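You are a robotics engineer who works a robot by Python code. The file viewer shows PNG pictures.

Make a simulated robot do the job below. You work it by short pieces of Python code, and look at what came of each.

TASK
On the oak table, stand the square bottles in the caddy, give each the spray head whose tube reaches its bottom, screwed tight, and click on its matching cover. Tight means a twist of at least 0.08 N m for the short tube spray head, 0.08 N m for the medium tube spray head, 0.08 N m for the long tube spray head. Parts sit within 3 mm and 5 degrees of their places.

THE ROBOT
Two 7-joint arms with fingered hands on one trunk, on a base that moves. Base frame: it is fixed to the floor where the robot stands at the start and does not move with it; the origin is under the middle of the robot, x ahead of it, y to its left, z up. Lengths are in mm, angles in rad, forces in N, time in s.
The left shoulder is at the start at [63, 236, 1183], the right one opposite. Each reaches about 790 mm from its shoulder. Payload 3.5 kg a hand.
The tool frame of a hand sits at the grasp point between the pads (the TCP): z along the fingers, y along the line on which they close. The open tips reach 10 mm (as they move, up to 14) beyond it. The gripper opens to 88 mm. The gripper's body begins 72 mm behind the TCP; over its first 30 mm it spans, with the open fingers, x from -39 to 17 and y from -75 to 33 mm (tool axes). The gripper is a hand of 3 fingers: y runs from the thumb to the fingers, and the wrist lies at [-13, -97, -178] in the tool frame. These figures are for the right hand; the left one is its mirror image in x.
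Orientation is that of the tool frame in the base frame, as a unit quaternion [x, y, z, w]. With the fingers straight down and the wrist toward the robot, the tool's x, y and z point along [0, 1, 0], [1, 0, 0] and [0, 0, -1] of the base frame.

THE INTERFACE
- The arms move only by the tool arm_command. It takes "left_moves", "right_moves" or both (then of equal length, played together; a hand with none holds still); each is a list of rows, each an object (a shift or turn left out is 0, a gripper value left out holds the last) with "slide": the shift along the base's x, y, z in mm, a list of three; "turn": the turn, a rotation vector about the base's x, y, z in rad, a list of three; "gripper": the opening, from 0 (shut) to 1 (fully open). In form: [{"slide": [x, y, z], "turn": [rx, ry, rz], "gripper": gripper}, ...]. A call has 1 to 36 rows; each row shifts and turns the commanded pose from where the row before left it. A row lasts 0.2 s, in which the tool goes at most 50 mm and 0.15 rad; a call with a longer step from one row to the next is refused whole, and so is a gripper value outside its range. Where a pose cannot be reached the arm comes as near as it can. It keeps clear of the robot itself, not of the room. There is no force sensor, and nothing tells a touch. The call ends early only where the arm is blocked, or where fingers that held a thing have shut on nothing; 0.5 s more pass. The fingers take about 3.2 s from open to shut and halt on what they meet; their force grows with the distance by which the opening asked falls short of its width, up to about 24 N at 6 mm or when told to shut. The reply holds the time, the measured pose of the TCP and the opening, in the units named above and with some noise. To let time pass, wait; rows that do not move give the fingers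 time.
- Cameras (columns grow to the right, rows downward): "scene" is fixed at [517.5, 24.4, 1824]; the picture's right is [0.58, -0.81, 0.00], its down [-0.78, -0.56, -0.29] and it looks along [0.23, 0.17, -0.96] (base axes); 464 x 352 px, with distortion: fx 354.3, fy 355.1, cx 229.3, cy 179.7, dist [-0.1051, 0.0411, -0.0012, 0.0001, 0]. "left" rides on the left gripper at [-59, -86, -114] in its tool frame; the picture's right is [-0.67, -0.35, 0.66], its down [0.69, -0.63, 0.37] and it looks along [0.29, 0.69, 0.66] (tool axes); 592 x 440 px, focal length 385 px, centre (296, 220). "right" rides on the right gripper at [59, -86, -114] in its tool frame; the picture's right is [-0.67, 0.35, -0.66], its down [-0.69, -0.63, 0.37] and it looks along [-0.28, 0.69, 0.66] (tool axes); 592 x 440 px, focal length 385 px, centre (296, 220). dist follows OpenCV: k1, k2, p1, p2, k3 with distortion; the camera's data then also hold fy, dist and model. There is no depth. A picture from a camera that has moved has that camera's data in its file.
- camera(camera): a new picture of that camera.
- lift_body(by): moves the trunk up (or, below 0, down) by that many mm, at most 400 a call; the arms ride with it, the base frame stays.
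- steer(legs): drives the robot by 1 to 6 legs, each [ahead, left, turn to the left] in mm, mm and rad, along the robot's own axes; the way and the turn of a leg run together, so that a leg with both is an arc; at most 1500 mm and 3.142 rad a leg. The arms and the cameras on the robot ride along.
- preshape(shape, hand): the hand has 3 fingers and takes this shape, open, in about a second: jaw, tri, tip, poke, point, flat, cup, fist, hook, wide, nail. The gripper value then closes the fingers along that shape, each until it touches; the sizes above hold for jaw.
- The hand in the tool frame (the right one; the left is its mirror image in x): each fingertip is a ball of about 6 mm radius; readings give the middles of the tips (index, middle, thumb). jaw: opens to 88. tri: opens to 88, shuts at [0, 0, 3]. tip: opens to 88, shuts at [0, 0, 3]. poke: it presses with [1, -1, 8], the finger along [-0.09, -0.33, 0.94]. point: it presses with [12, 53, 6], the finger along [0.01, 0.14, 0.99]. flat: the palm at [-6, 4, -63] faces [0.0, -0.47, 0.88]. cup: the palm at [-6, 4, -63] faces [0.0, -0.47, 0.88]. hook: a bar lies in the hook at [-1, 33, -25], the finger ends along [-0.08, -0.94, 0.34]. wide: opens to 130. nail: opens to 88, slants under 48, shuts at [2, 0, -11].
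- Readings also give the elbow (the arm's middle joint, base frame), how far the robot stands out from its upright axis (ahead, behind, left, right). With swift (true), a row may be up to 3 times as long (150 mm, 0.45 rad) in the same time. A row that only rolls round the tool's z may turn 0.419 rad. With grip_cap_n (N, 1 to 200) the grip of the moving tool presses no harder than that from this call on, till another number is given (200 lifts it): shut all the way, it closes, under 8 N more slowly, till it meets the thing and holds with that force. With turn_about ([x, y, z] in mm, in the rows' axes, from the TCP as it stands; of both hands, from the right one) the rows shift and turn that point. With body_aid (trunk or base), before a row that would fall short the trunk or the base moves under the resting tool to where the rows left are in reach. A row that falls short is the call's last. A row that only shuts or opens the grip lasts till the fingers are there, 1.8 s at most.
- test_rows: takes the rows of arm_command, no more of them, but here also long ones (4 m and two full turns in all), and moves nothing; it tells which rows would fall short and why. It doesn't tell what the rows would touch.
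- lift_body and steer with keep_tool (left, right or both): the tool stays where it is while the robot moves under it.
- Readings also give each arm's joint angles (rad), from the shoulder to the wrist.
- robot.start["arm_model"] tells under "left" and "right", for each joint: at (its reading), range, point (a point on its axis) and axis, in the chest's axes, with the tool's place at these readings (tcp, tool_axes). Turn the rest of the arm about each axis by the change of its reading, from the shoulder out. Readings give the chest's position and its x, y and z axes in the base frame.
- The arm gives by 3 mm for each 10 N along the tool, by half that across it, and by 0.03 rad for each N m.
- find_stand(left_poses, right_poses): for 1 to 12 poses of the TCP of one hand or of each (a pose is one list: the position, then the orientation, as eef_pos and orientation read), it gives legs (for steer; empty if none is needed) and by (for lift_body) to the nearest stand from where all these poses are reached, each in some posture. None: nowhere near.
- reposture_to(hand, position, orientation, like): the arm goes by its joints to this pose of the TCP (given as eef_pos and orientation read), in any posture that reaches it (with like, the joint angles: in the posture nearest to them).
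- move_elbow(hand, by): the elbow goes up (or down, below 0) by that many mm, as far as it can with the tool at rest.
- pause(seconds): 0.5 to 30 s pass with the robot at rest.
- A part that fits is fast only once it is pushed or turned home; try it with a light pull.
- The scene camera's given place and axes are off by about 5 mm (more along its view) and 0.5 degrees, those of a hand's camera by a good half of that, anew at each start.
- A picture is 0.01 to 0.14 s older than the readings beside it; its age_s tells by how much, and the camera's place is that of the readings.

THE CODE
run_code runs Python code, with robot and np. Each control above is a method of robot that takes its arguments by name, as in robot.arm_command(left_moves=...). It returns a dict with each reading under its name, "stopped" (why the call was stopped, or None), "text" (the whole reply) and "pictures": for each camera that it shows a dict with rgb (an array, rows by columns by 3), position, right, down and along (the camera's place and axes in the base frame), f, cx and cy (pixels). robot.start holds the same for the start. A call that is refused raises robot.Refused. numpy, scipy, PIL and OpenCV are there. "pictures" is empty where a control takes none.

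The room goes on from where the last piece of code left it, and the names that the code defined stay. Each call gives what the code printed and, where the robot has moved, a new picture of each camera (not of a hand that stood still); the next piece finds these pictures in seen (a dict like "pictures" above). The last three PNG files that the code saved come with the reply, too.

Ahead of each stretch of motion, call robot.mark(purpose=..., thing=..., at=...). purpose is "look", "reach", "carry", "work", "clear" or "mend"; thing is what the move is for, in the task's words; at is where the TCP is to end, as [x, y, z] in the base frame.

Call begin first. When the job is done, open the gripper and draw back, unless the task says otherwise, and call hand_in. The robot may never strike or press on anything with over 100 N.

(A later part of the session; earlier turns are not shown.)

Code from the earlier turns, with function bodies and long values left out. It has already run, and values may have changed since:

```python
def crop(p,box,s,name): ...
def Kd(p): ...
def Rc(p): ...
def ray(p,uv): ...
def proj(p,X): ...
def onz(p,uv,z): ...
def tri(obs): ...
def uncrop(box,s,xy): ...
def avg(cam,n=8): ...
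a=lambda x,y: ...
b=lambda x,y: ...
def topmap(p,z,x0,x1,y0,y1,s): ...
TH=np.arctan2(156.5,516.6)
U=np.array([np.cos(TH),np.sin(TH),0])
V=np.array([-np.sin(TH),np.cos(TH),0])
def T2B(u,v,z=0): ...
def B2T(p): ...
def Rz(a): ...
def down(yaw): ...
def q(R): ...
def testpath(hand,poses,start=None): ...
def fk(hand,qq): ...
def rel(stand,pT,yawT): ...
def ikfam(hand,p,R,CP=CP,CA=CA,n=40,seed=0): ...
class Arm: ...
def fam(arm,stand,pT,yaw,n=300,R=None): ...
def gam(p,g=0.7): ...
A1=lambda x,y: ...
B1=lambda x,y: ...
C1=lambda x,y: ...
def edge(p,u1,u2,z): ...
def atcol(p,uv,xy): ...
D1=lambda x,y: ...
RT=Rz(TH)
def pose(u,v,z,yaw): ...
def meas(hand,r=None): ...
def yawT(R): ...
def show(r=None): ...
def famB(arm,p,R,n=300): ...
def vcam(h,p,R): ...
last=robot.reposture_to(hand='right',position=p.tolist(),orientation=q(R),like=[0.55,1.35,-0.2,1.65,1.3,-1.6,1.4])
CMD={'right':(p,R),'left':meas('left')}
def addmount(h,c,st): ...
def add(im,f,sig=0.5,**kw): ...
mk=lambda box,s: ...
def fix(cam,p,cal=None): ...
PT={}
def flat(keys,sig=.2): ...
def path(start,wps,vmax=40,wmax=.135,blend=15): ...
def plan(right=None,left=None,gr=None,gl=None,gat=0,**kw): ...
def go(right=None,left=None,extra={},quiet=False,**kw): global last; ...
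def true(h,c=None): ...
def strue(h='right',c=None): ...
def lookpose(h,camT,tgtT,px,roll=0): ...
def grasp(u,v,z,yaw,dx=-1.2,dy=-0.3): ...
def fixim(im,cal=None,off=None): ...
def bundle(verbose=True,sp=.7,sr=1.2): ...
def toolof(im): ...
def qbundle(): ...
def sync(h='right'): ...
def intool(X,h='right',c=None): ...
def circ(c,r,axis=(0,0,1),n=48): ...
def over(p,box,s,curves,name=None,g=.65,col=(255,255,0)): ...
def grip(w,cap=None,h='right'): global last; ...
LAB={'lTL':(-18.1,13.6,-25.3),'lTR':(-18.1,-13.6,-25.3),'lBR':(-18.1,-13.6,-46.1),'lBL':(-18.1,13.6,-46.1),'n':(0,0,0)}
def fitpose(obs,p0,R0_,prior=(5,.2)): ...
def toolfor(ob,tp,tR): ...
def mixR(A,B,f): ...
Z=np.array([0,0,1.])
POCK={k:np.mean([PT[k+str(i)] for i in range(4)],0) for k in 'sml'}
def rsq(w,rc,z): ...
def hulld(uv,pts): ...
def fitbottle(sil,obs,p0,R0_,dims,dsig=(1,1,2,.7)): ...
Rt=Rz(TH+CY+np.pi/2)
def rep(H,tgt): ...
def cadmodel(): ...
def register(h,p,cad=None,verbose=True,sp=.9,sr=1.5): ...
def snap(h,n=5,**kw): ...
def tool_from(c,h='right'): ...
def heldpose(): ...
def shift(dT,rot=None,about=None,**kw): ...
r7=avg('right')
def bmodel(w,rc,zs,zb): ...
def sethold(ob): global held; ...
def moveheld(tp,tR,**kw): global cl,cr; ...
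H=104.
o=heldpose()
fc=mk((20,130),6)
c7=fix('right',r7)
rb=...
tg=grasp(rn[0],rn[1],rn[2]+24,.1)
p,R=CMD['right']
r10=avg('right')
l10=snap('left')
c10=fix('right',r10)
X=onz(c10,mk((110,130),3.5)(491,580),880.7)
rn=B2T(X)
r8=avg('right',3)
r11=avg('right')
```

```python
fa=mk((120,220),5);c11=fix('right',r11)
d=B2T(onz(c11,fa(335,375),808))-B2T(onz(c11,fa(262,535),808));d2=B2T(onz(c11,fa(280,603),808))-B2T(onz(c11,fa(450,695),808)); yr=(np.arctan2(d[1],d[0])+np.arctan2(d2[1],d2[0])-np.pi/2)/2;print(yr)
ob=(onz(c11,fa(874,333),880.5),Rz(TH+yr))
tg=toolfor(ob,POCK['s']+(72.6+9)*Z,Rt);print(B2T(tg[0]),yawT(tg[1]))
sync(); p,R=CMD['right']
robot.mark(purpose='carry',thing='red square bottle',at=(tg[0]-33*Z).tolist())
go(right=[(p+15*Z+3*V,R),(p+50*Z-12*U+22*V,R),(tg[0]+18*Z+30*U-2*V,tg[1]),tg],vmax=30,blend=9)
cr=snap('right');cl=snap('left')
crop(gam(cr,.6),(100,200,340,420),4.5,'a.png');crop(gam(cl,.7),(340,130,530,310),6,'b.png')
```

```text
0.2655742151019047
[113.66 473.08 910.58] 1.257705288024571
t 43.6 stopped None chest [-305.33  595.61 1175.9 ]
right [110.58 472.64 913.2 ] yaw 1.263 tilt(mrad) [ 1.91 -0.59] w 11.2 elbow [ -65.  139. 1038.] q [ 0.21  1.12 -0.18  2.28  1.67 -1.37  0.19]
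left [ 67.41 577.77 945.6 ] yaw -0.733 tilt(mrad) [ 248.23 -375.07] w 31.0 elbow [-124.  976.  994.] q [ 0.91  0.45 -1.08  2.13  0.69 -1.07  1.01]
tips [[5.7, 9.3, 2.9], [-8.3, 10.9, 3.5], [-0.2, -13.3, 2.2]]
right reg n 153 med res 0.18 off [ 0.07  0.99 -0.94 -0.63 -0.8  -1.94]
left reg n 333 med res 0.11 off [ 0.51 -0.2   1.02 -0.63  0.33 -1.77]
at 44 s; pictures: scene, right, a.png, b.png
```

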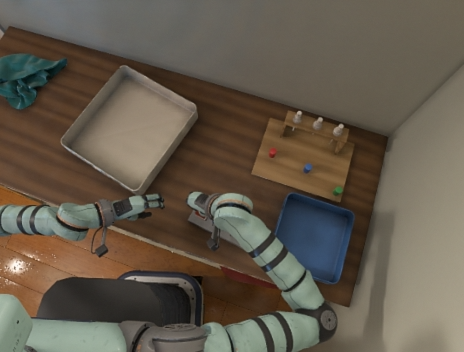

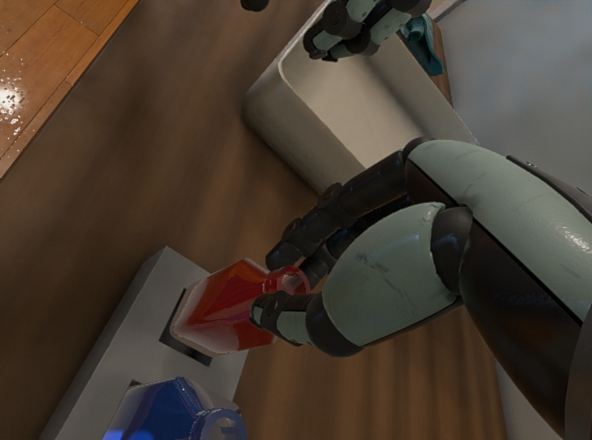

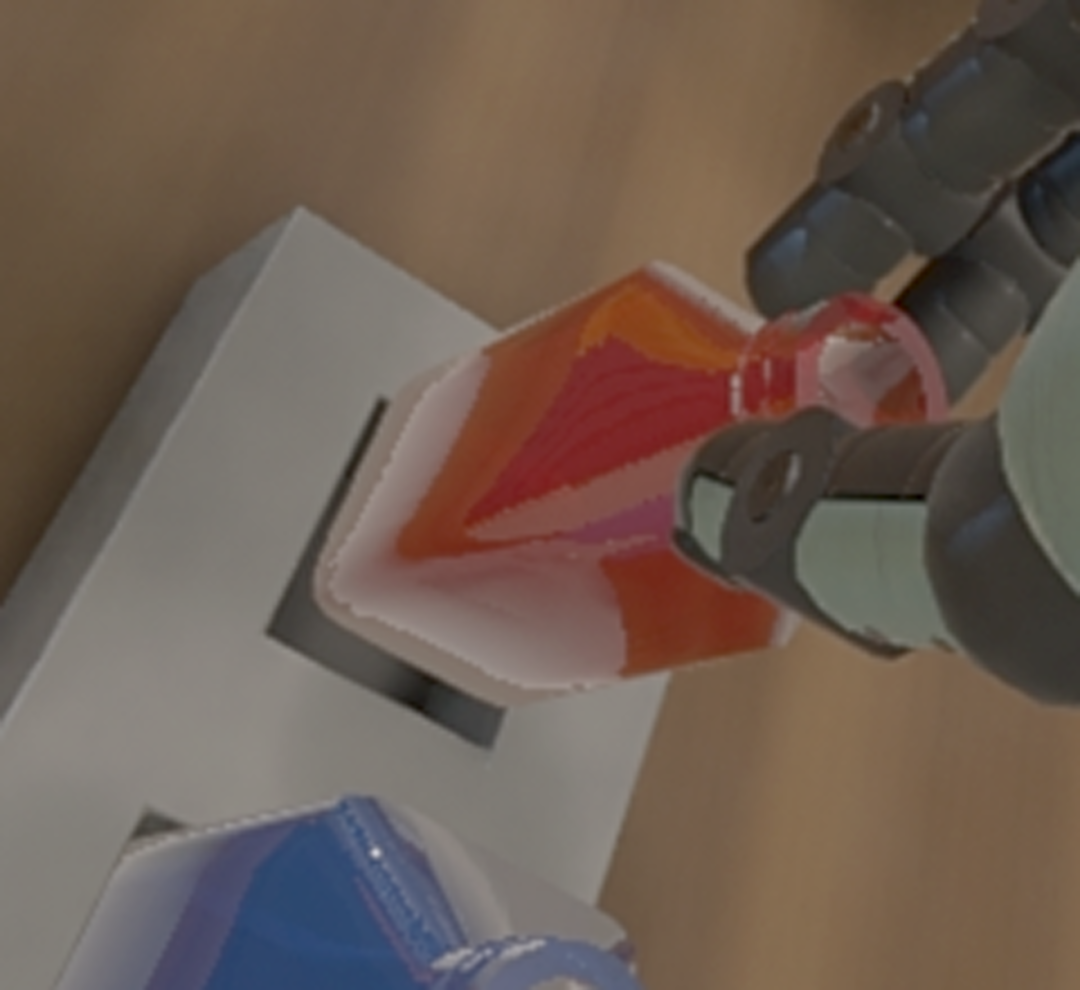

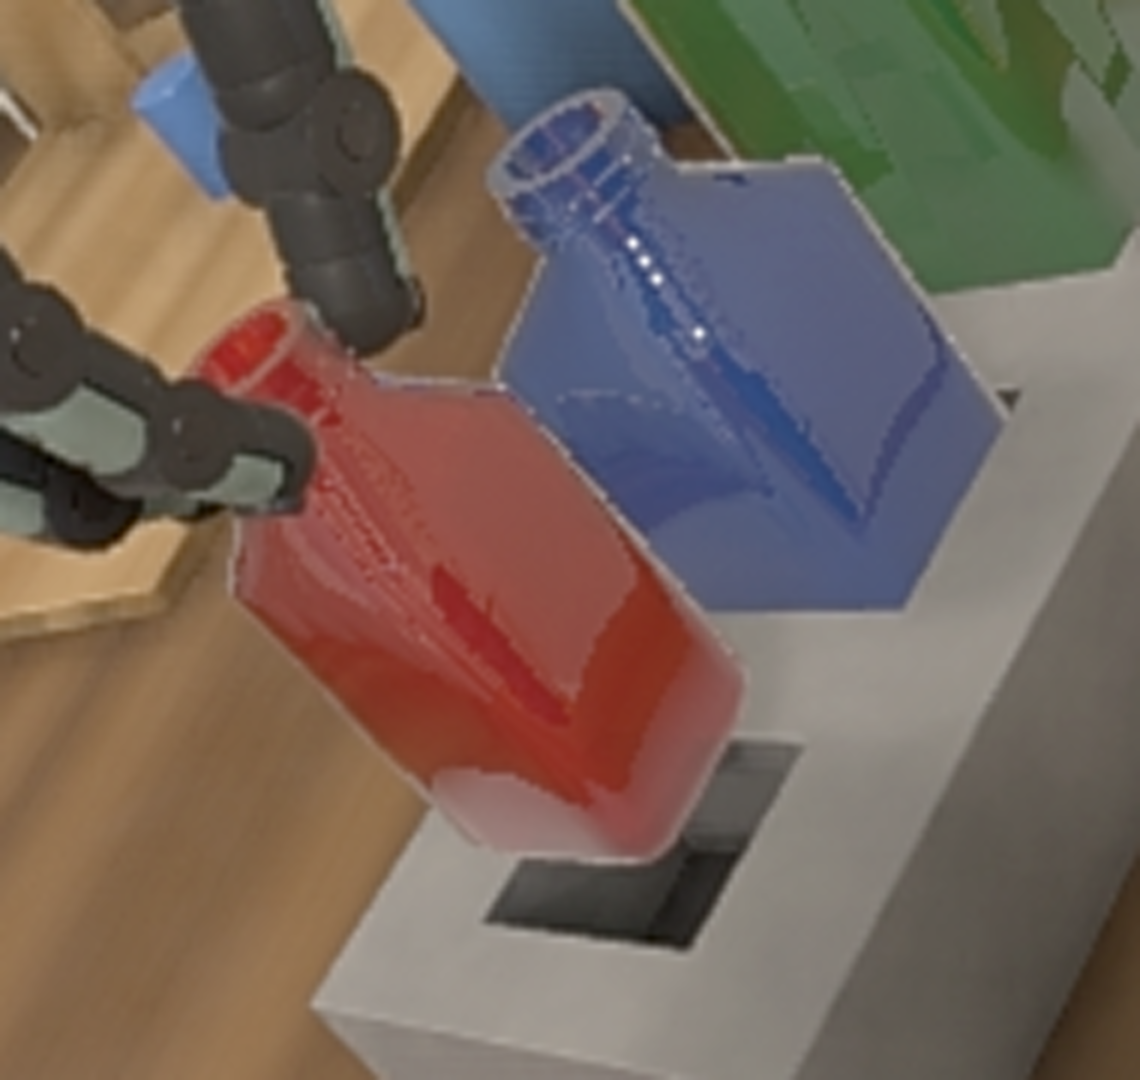

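```python
fa=mk((100,200),4.5);fb=mk((340,130),6)
sil=[(cl,[fb(*x) for x in [(520,397),(600,490),(680,583),(742,662),(735,730),(700,792),(668,850),(620,863),(520,855),(440,810),(340,705),(236,597)]]),
     (cr,[fa(*x) for x in [(645,263),(560,304),(480,342),(410,378),(375,445),(345,505),(316,570),(340,622),(420,665),(505,705),(620,683),(700,666),(780,647)]])]
ob=fitbottle(sil,[(cr,LAB['n'],fa(872,388)),(cl,LAB['n'],fb(245,352))],POCK['s']+82*Z,Rt,(29,3.5,-22,-72.6),dsig=(.5,1.5,1,1))
print(B2T(POCK['s']))
sethold(ob);H=-ob[2][3]
moveheld(POCK['s']+(H+2.5)*Z,Rt,vmax=7); e=rep(H,POCK['s'])
if np.abs(e[:2]).max()<0.7:
    o=heldpose();moveheld(POCK['s']+H*o[1][:,2]-23.3*Z,o[1],vmax=7); e=rep(H,POCK['s'])
o=heldpose();cv=[m@o[1].T+o[0] for m in bmodel(*ob[2])]+[circ(o[0],9)]
over(cr,(100,200,340,420),4.5,cv,'a.png');over(cl,(340,130,530,310),6,cv,'b.png');show()
```

```text
top [114.33 471.65 915.49] bottom [112.61 471.59 843.  ] yaw 1.436 up(mrad) [23.64  0.89] dims [ 28.72   2.15 -22.   -72.51] sd [0.15 0.15 0.21] [2.93 3.13 8.91] 
res [-0.2 -0.1  0.1 -0.5  0.2  0.1  0.2 -0.  -0.1 -0.6 -0.4  0.  -0.3  0.   0.4  0.2 -0.3  0.1 -0.2  0.   0.2 -0.7  0.1  0.5  0.5 -0.1  0.7 -0.5 -0.2]
[116.65 471.92 831.85]
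right reg n 149 med res 0.21 off [ 0.96 -0.45  0.88  0.69 -0.24 -1.67]
left reg n 332 med res 0.10 off [ 0.47 -0.21  1.02 -0.69  0.43 -1.65]
low end off [ 1.27 -1.14  1.75] yaw 1.429 up [-2.05 -0.42]
t 44.5 stopped None chest [-305.43  595.64 1175.9 ]
right [114.74 472.22 903.3 ] yaw 1.253 tilt(mrad) [27.2  -0.21] w 10.8 elbow [ -70.  143. 1033.] q [ 0.18  1.1  -0.18  2.27  1.62 -1.35  0.17]
left [ 67.28 577.71 945.7 ] yaw -0.733 tilt(mrad) [ 248.23 -375.07] w 31.0 elbow [-126.  974.  990.] q [ 0.91  0.45 -1.08  2.13  0.69 -1.07  1.01]
tips [[5.7, 9.3, 2.9], [-8.3, 10.9, 3.5], [-0.2, -13.3, 2.2]]
at 45 s; pictures: scene, right, a.png, b.png
```

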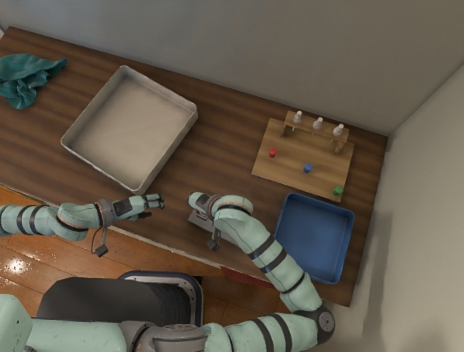

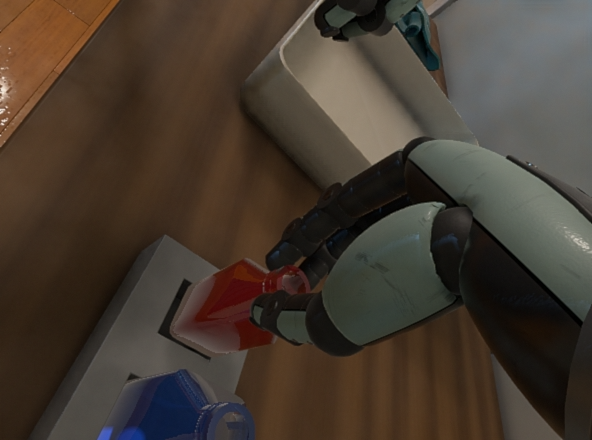

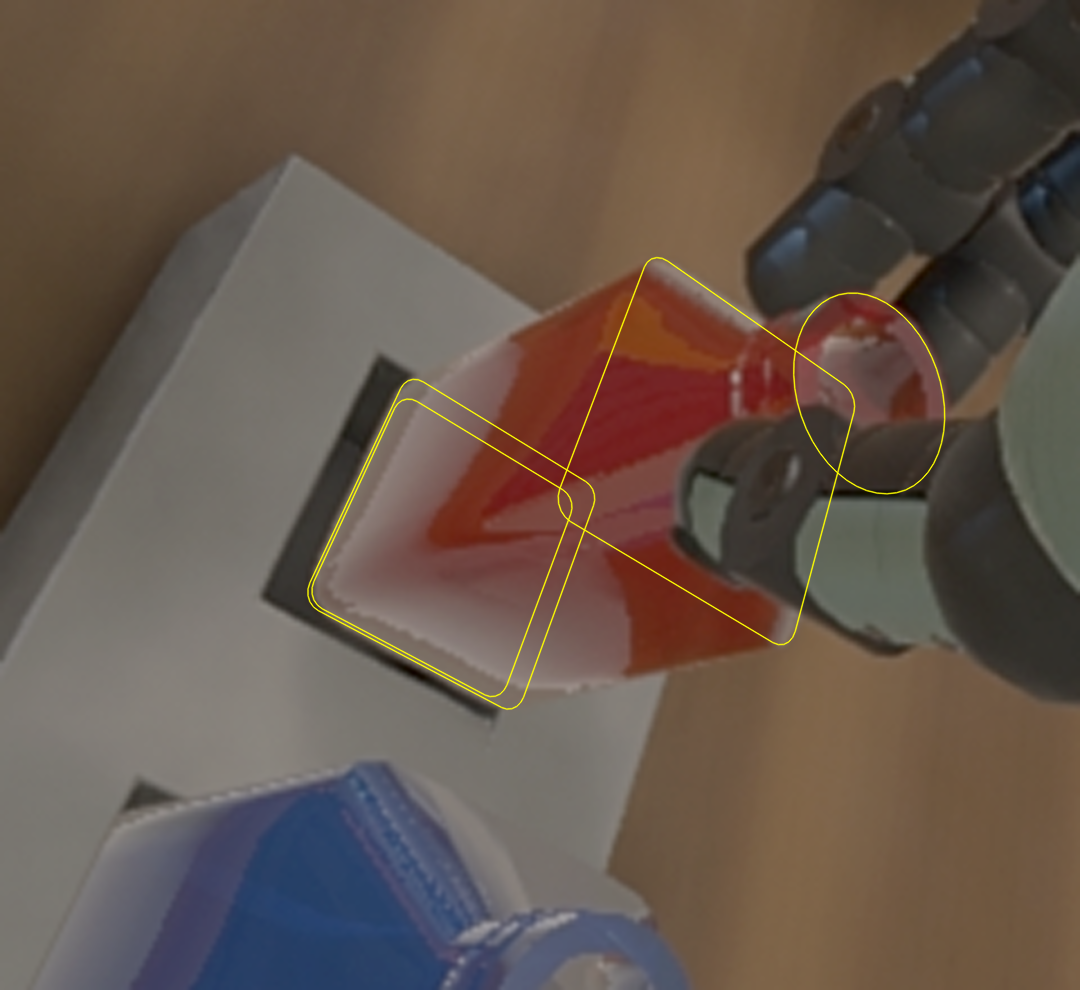

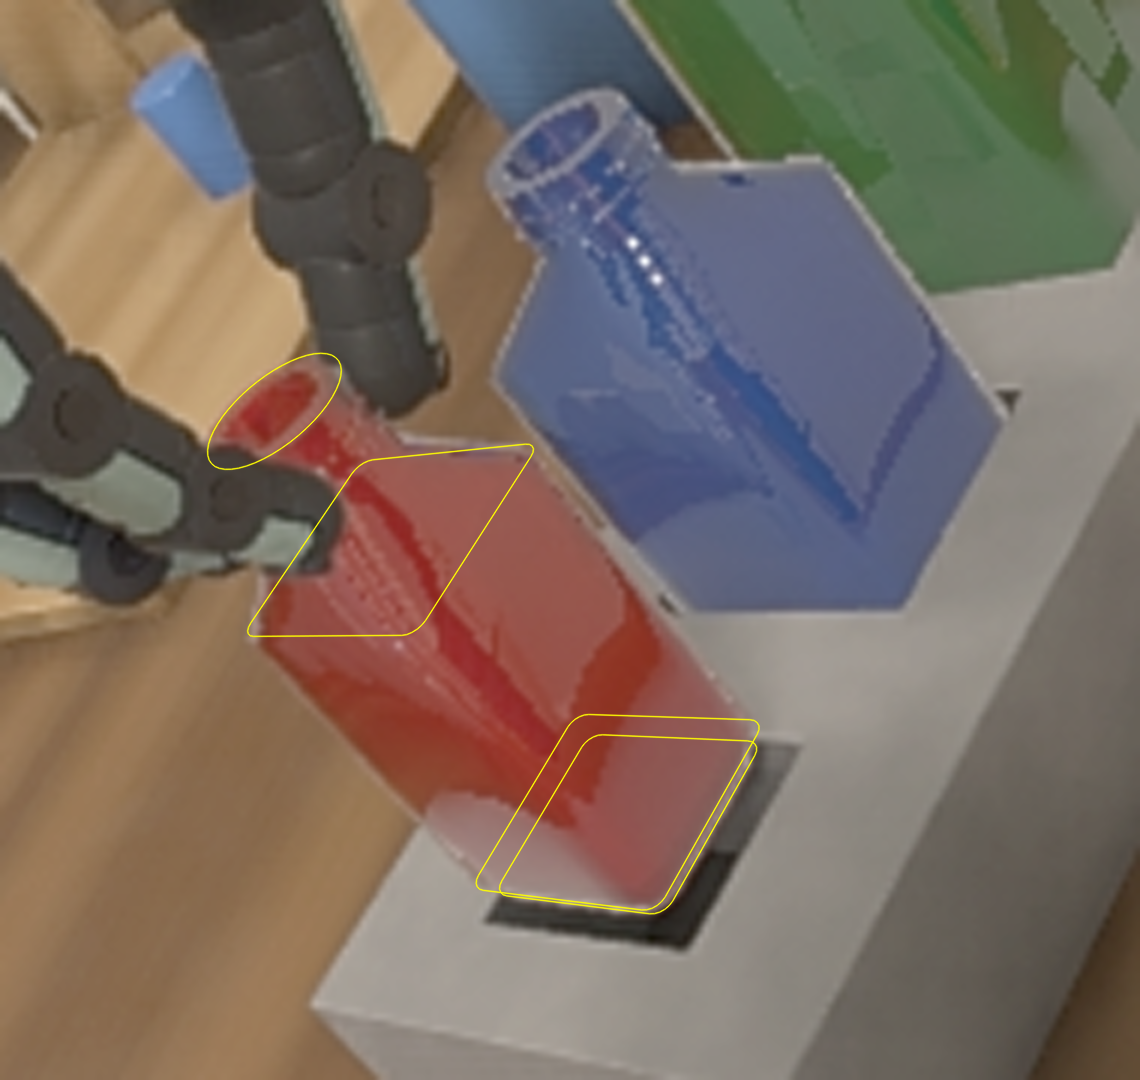

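```python
def nudge(dT,**kw):
    o=heldpose(); moveheld(o[0]+RT@np.array(dT,float),o[1],**kw)
nudge([-.8*e[0],-.8*e[1],-.5]); e=rep(H,POCK['s'])
if np.abs(e[:2]).max()<0.8:
    nudge([-.7*e[0],-.7*e[1],-7],vmax=5); e=rep(H,POCK['s'])
o=heldpose();cv=[m@o[1].T+o[0] for m in bmodel(*ob[2])]+[circ(o[0],9)]
over(cr,(100,200,340,420),3.5,cv,'a.png');over(cl,(340,130,530,310),4.5,cv,'b.png');show()
```

```text
right reg n 142 med res 0.17 off [ 0.5   0.03  1.85  1.05 -0.89 -2.21]
left reg n 328 med res 0.10 off [ 0.46 -0.17  1.01 -0.58  0.44 -1.63]
low end off [ 0.09 -0.38  1.11] yaw 1.428 up [-2.74  0.98]
right reg n 142 med res 0.12 off [ 0.99 -0.43  1.53  0.82 -0.07 -0.33]
left reg n 329 med res 0.13 off [ 0.52 -0.25  1.14 -0.65  0.44 -1.46]
low end off [ 0.06 -0.14 -6.17] yaw 1.430 up [-2.3  -1.52]
t 45.9 stopped None chest [-305.43  595.64 1175.9 ]
right [113.91 472.26 894.7 ] yaw 1.253 tilt(mrad) [27.8  1.7] w 10.8 elbow [ -74.  143. 1026.] q [ 0.17  1.08 -0.2   2.27  1.59 -1.34  0.16]
left [ 67.28 577.71 945.7 ] yaw -0.733 tilt(mrad) [ 247.84 -373.36] w 31.0 elbow [-128.  973.  990.] q [ 0.91  0.45 -1.08  2.13  0.69 -1.07  1.01]
tips [[5.7, 9.3, 2.9], [-8.3, 10.9, 3.5], [-0.2, -13.3, 2.2]]
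at 46 s; pictures: scene, right, a.png, b.png
```

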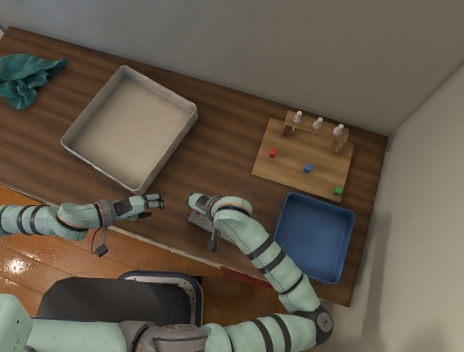

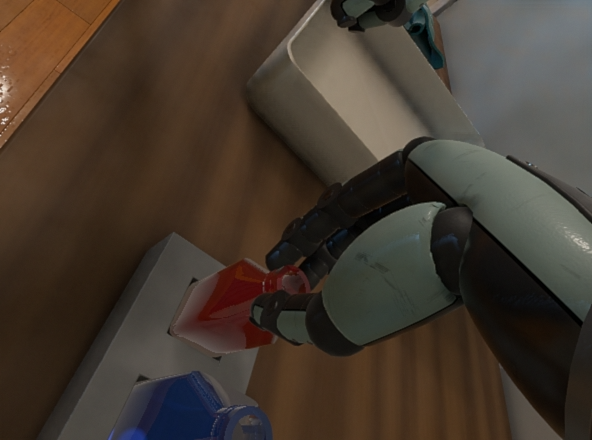

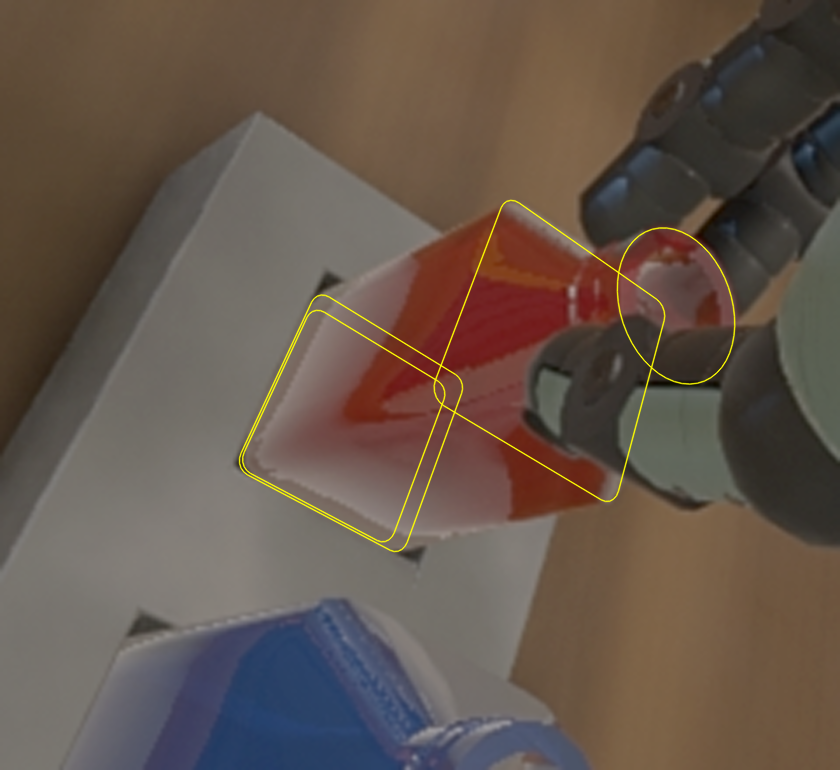

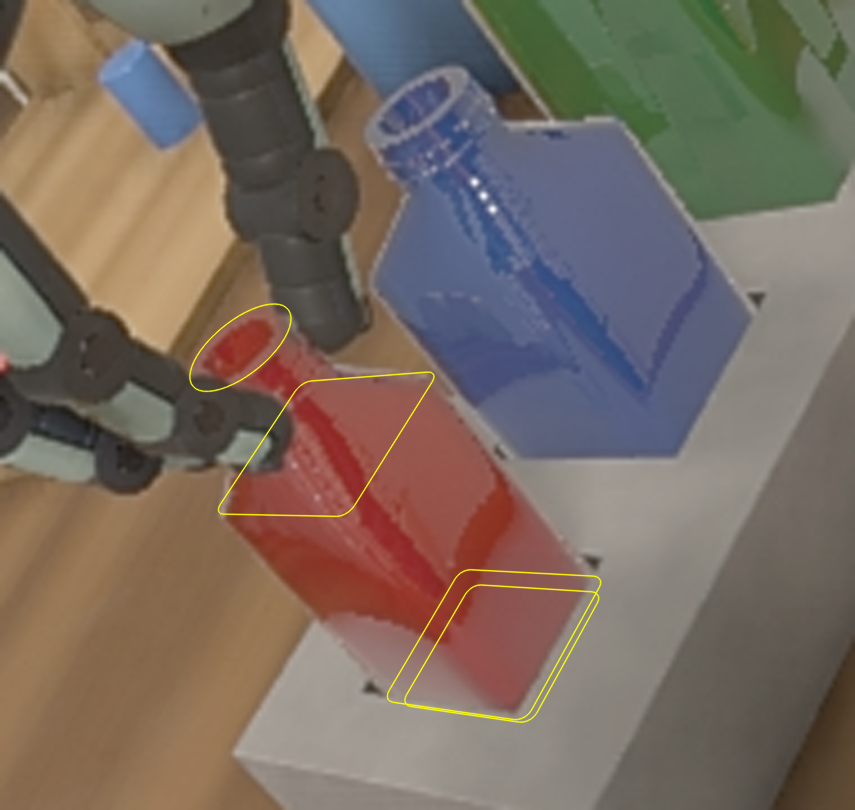

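```python
nudge([0,0,-23.4-e[2]],vmax=7); e=rep(H,POCK['s'])
robot.mark(purpose='clear',thing='red square bottle',at=(true('right')[0]+50*Z).tolist())
grip(30)
NR_r=snap('right');NR_l=snap('left')
h2=B2T(PT['h2']);print(h2)
tg=grasp(h2[0],h2[1],h2[2]+17,-.2,dx=-1.5)
robot.mark(purpose='reach',thing='short tube spray head',at=(tg[0]-49*Z).tolist())
sync();p,R=CMD['right']
go(right=[(p+50*Z,R),(tg[0]+10*Z-25*U,tg[1]),tg],blend=12,gr=38,gat=2)
strue()
r12=avg('right');l12=snap('left')
def hmodel(top,ax=Z,d=((0,6.2),(-19,6.2),(-19,7.9),(-29.5,7.9),(-29.5,11.7),(-43,11.7))): return [circ(top+ax*z,r,ax) for z,r in d]
over(fix('right',r12),(0,100,400,400),3,hmodel(PT['h2'])+hmodel(PT['h1']),'a.png');over(l12,(360,50,560,300),4.5,[],'b.png')
over(fixim('r3'),(110,60,300,240),6,hmodel(PT['h3']),'c.png');
```

```text
right reg n 142 med res 0.13 off [ 1.94 -0.31 -0.34  1.08 -0.29 -1.54]
left reg n 332 med res 0.12 off [ 0.58 -0.29  1.3  -0.74  0.49 -1.69]
low end off [  0.44   0.39 -23.32] yaw 1.430 up [-2.41 -1.9 ]
t 48.5 stopped None chest [-305.43  595.64 1175.9 ]
right [113.94 473.71 877.6 ] yaw 1.253 tilt(mrad) [27.2  -0.21] w 29.1 elbow [ -77.  146. 1015.] q [ 0.15  1.05 -0.22  2.24  1.55 -1.32  0.12]
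left [ 67.28 577.71 945.6 ] yaw -0.731 tilt(mrad) [ 250.29 -372.56] w 31.0 elbow [-128.  973.  990.] q [ 0.91  0.45 -1.08  2.13  0.69 -1.07  1.01]
tips [[5.2, 20.8, 3.3], [-8.5, 21.1, 3.8], [0.1, -21.1, 1.4]]
right reg n 132 med res 0.15 off [ 1.89 -0.36 -0.54  0.94 -0.23 -1.55]
left reg n 335 med res 0.12 off [ 0.57 -0.27  1.24 -0.8   0.53 -1.69]
[444.88 239.14 951.57]
t 51.8 stopped None chest [-303.19  597.15 1175.7 ]
right [445.01 240.4  970.7 ] yaw -0.199 tilt(mrad) [-8.23  2.07] w 36.2 elbow [  63.  227. 1107.] q [ 0.92  1.04 -0.29  0.95  1.2  -1.41  0.78]
left [ 67.28 577.71 945.7 ] yaw -0.731 tilt(mrad) [ 250.29 -372.56] w 31.0 elbow [-128.  973.  990.] q [ 0.91  0.45 -1.08  2.13  0.69 -1.07  1.01]
tips [[5.1, 24.0, 3.2], [-7.9, 25.3, 3.8], [-0.8, -24.8, 3.3]]
right cam-derived [445.25 239.27 969.65] yaw -0.200 tilt [-6.93  0.86] cmd [445.47 240.55 968.57]
left reg n 335 med res 0.11 off [ 0.36 -0.01  1.03 -0.66  0.25 -1.85]
at 52 s; pictures: scene, right, a.png, b.png, c.png
```

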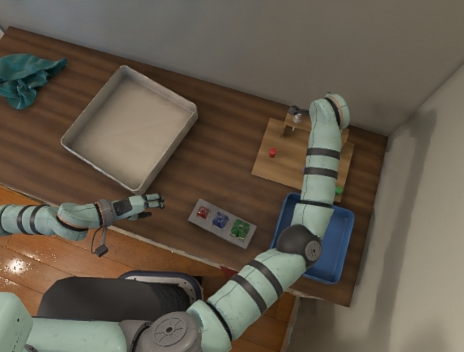

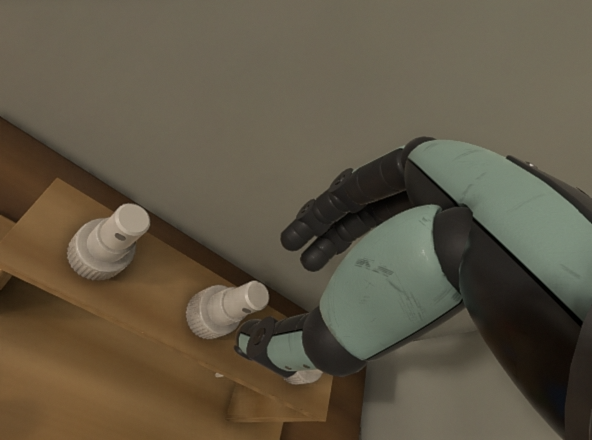

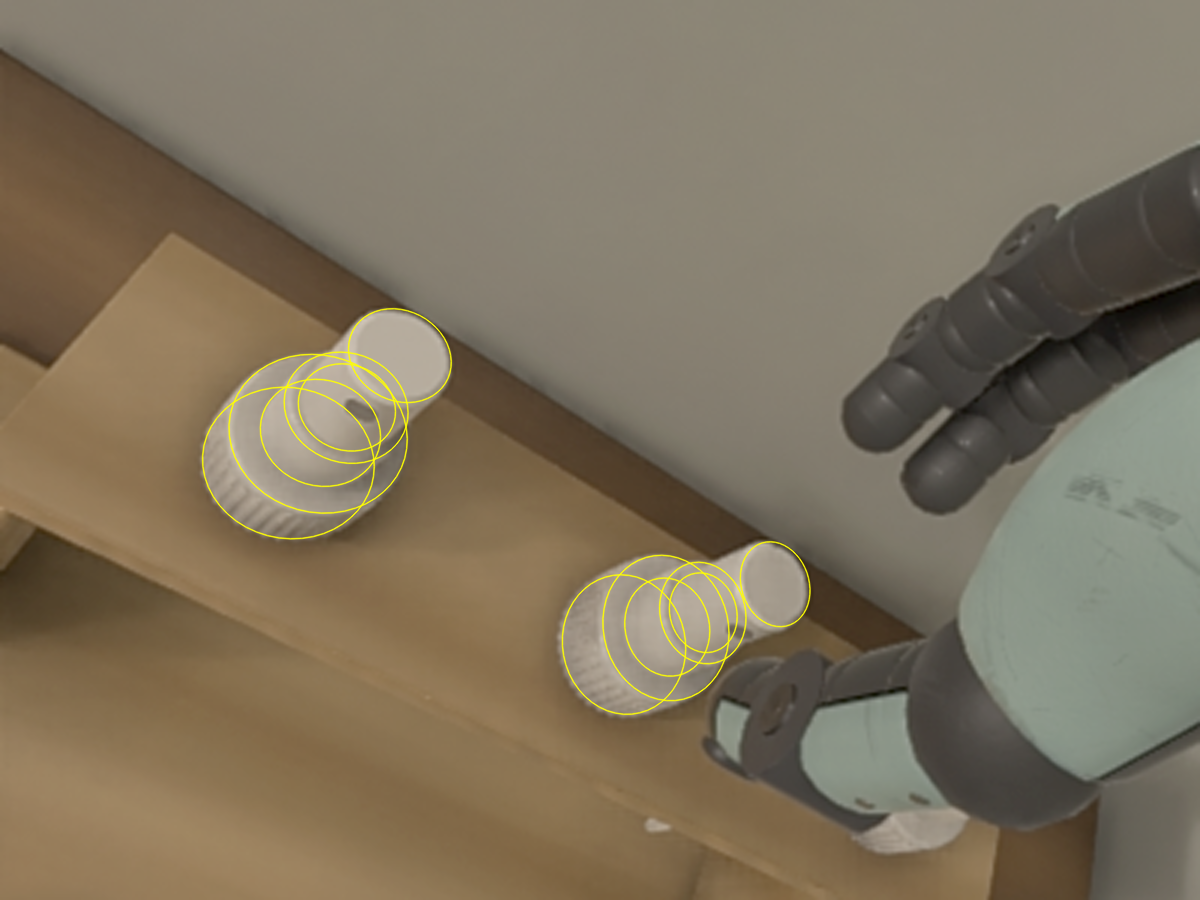

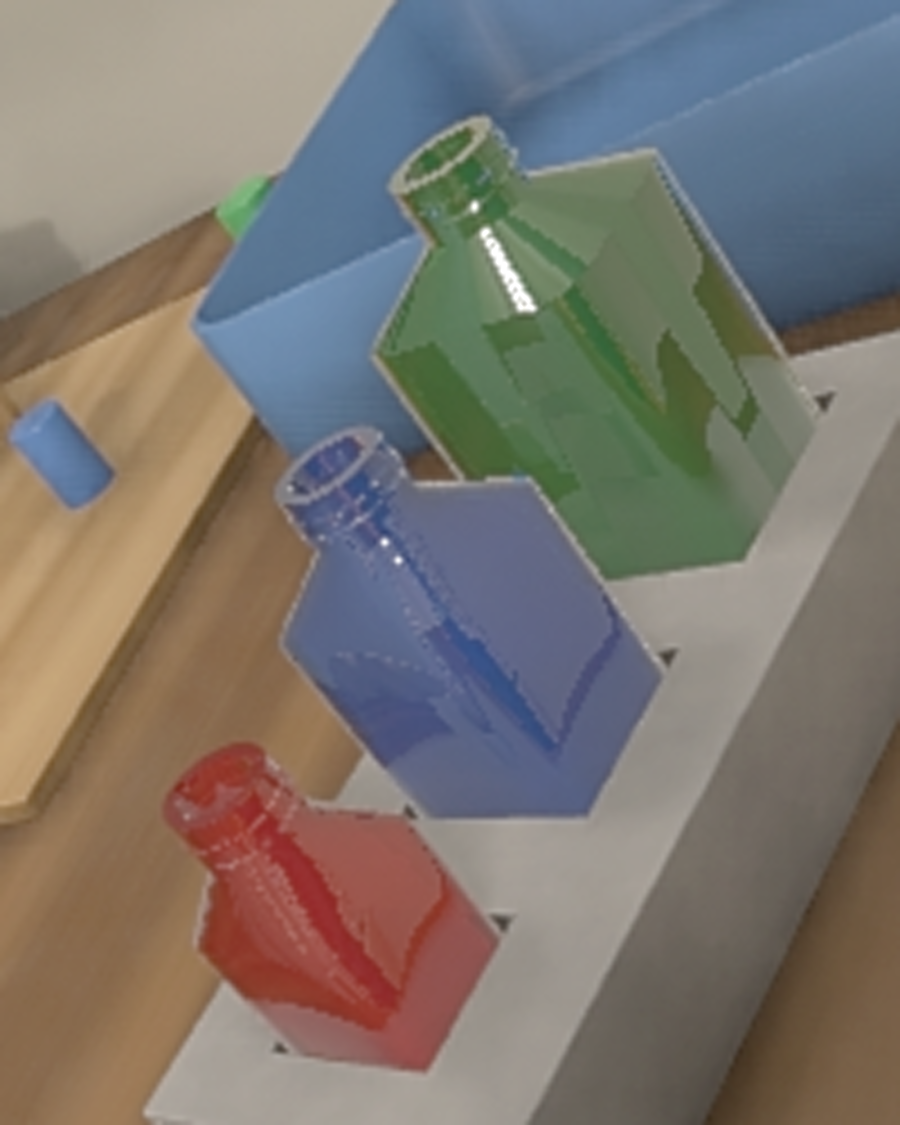

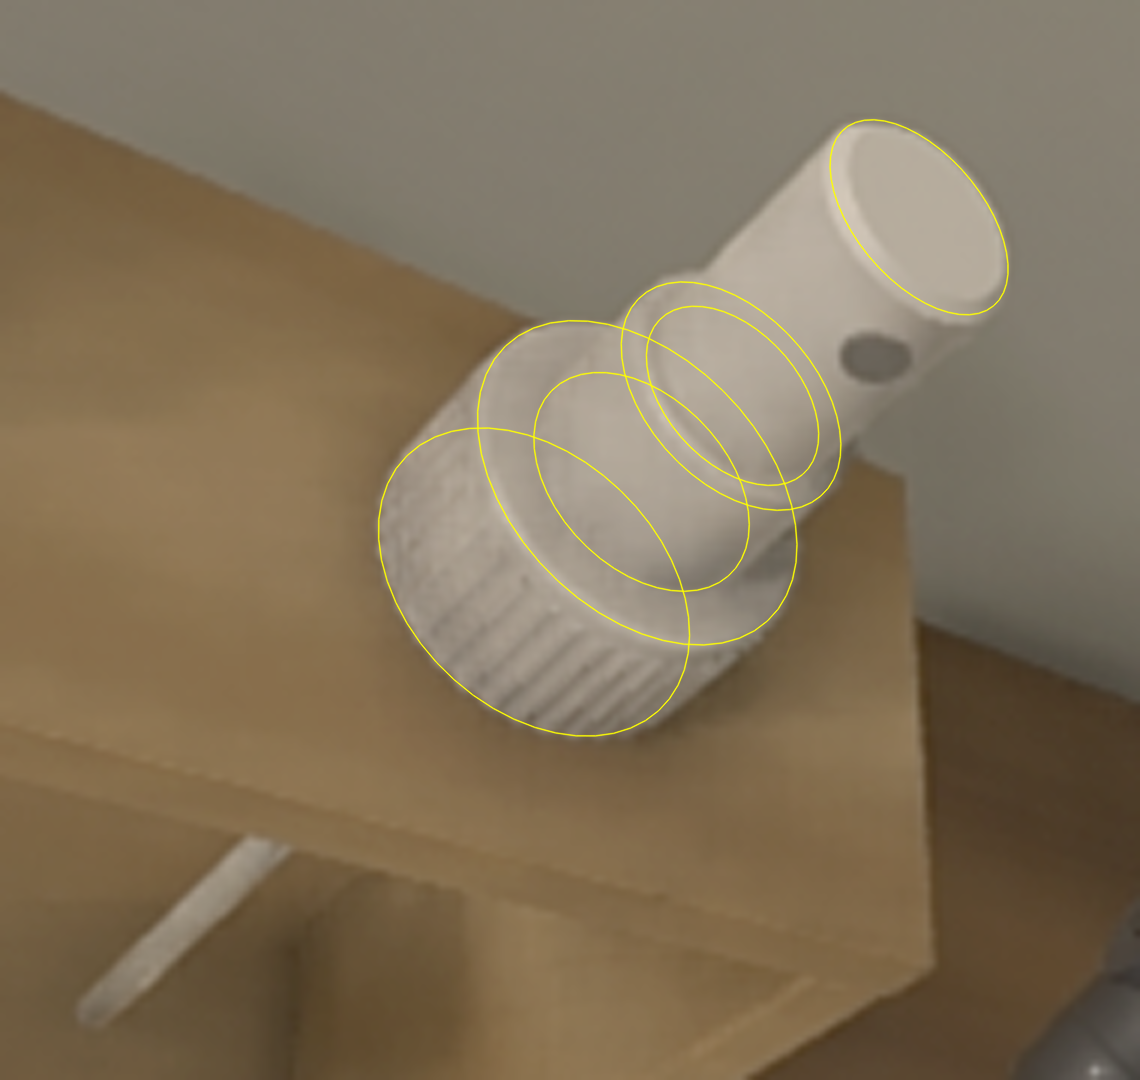

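```python
print('tube tips z: h1',atcol(c7,fc(955,620),PT['h1']),'h2',atcol(fixim('r2'),mk((0,0),3)(420,476),PT['h2']),'h3',PT['t3'][2])
HD=((0,6.2),(-18,7.8),(-29.5,11.8),(-43,11.8))
def hmodel(top,ax=Z): return [circ(top+ax*z,r,ax) for z,r in HD]
sync();go(right=[grasp(h2[0],h2[1],h2[2]-31.8,-.2,dx=-1.5,dy=-.5)],vmax=14)
strue();print(intool(PT['h2']))
r13=avg('right');l13=snap('left')
over(fix('right',r13),(150,180,400,400),4.5,hmodel(PT['h2']),'a.png');over(l13,(230,60,350,180),8,[],'b.png');
```

```text
tube tips z: h1 (np.float64(839.7078402508788), np.float64(0.6232346330645624)) h2 (np.float64(855.9679006670555), np.float64(0.2550800140180632)) h3 821.9289000802413
t 53.6 stopped None chest [-303.34  596.99 1175.7 ]
right [445.68 240.2  920.8 ] yaw -0.198 tilt(mrad) [2.41 3.77] w 36.2 elbow [  59.  233. 1087.] q [ 0.86  1.   -0.3   0.91  1.13 -1.26  0.73]
left [ 67.28 577.71 945.6 ] yaw -0.731 tilt(mrad) [ 250.29 -372.56] w 31.0 elbow [-128.  973.  990.] q [ 0.91  0.45 -1.08  2.13  0.69 -1.07  1.01]
tips [[5.1, 24.0, 3.2], [-7.9, 25.3, 3.8], [-0.8, -24.8, 3.3]]
right cam-derived [447.8  240.56 920.19] yaw -0.200 tilt [1.5  3.22] cmd [445.67 240.51 919.77]
[ -1.86  -2.55 -31.39]
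left reg n 334 med res 0.10 off [ 0.47 -0.1   1.06 -0.58  0.41 -1.89]
at 54 s; pictures: scene, right, a.png, b.png
```

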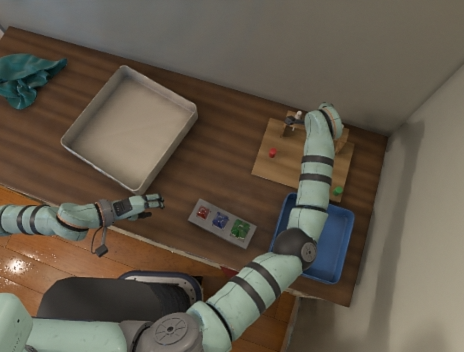

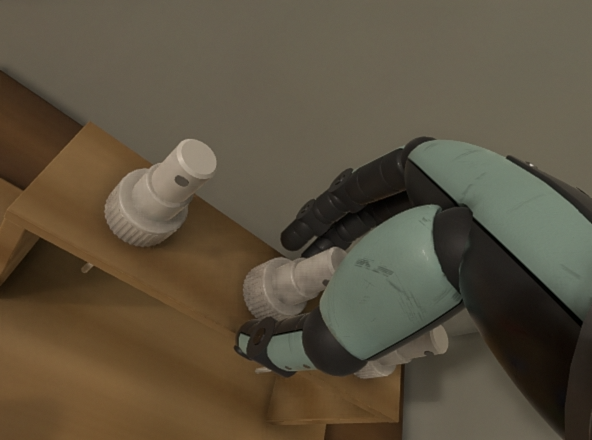

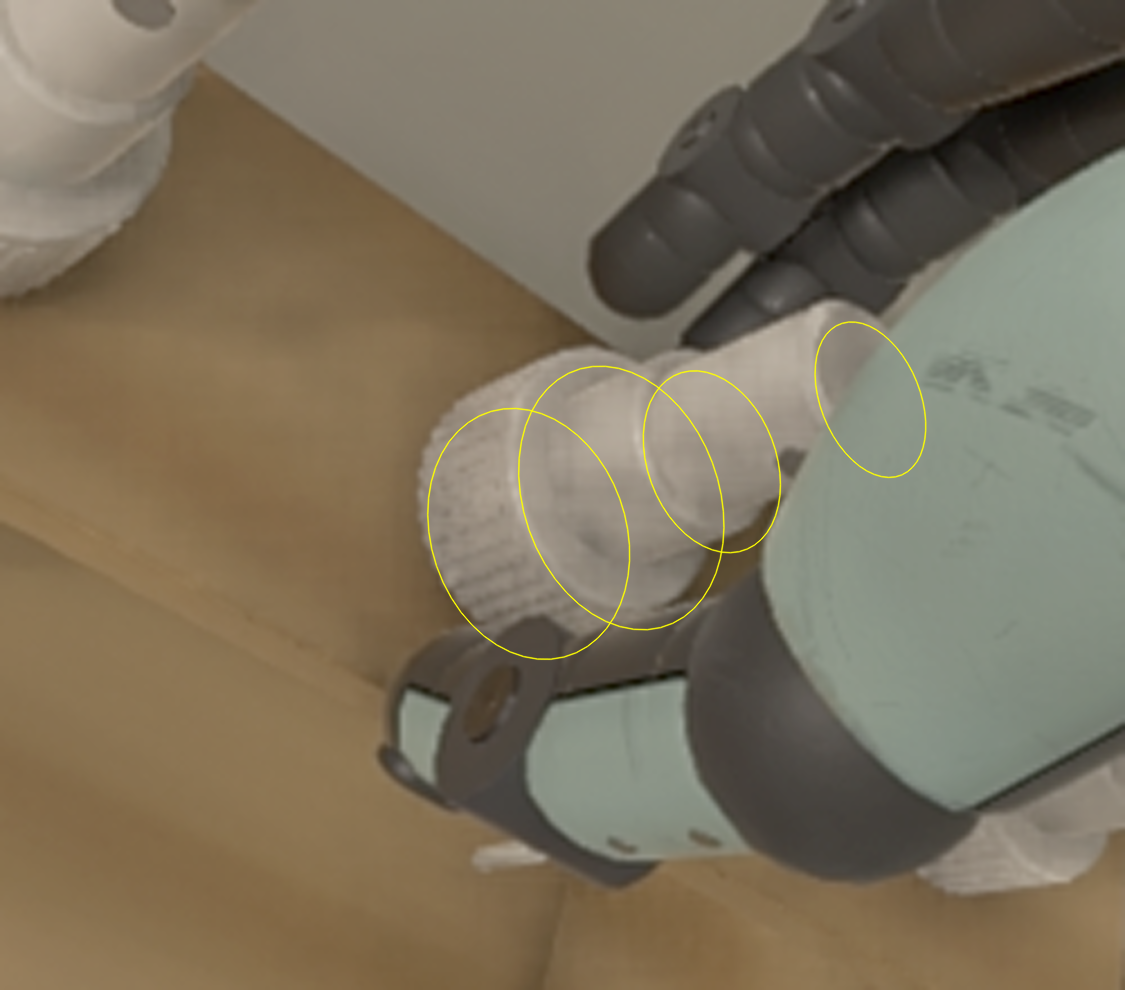

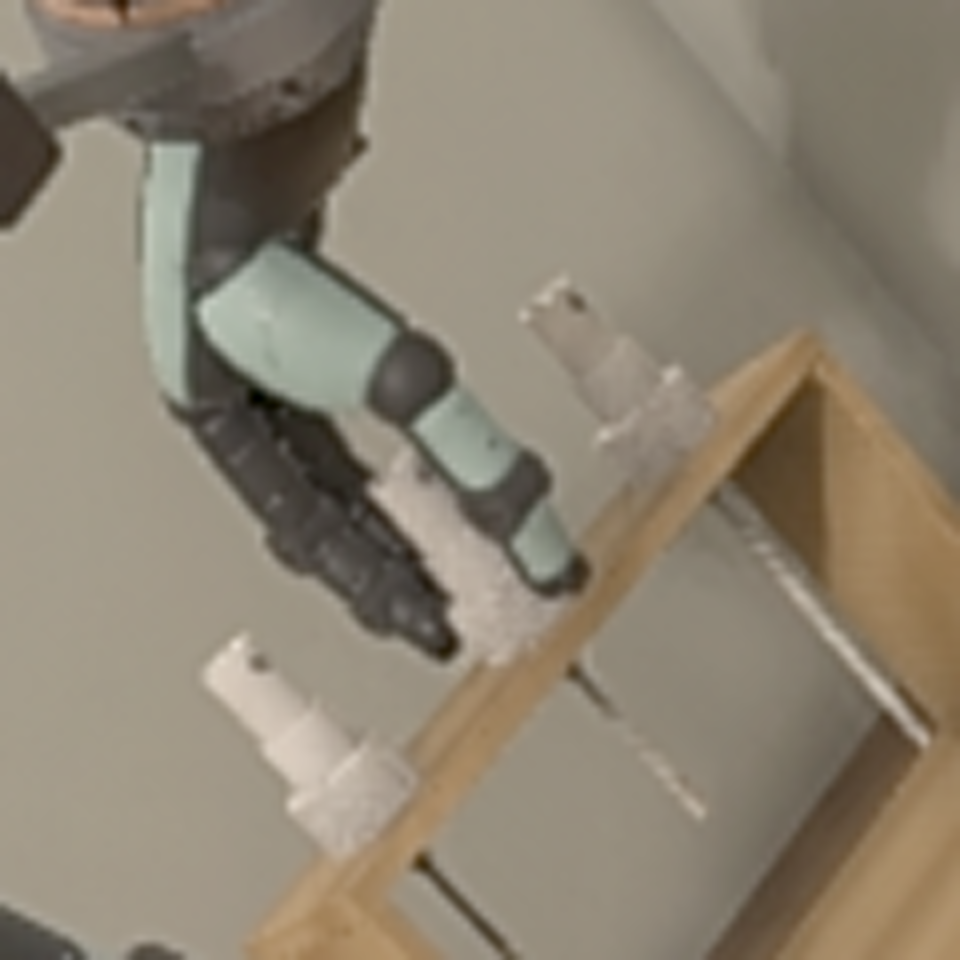

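```python
grip(0,14)
r14=avg('right');l14=snap('left')
over(fix('right',r14),(150,180,400,400),4.5,[],'a.png');over(l14,(230,60,350,180),8,[],'b.png')
crop(gam(NR_r,.6),(200,220,360,350),6,'c.png')
sync();p,R=CMD['right']
NRT=B2T(POCK['s'])
for y1 in (2.4,2.7,3.0):
    ps=[(p+70*Z,R),pose(280,355,1000,y1/2),pose(NRT[0],NRT[1],960,y1),pose(NRT[0],NRT[1],885,y1)]+[pose(NRT[0],NRT[1],883,y) for y in np.arange(y1-.3,-.6,-.3)]
    print(y1,testpath('right',ps,last)['text'].split('\n')[0])
```

```text
t 55.1 stopped None chest [-303.34  596.99 1175.7 ]
right [445.81 240.27 920.8 ] yaw -0.198 tilt(mrad) [2.41 3.77] w 18.0 elbow [  59.  233. 1087.] q [ 0.86  1.   -0.3   0.91  1.13 -1.26  0.73]
left [ 67.38 577.68 945.6 ] yaw -0.731 tilt(mrad) [ 250.29 -372.56] w 31.0 elbow [-128.  973.  990.] q [ 0.91  0.45 -1.08  2.13  0.69 -1.07  1.01]
tips [[4.3, 13.4, 2.9], [-10.3, 12.3, 3.2], [1.7, -15.5, 1.7]]
left reg n 334 med res 0.11 off [ 0.48 -0.08  1.02 -0.51  0.39 -1.84]
2.4 every row is in reach
2.7 every row is in reach
3.0 every row is in reach
at 55 s; pictures: scene, right, a.png, b.png, c.png
```

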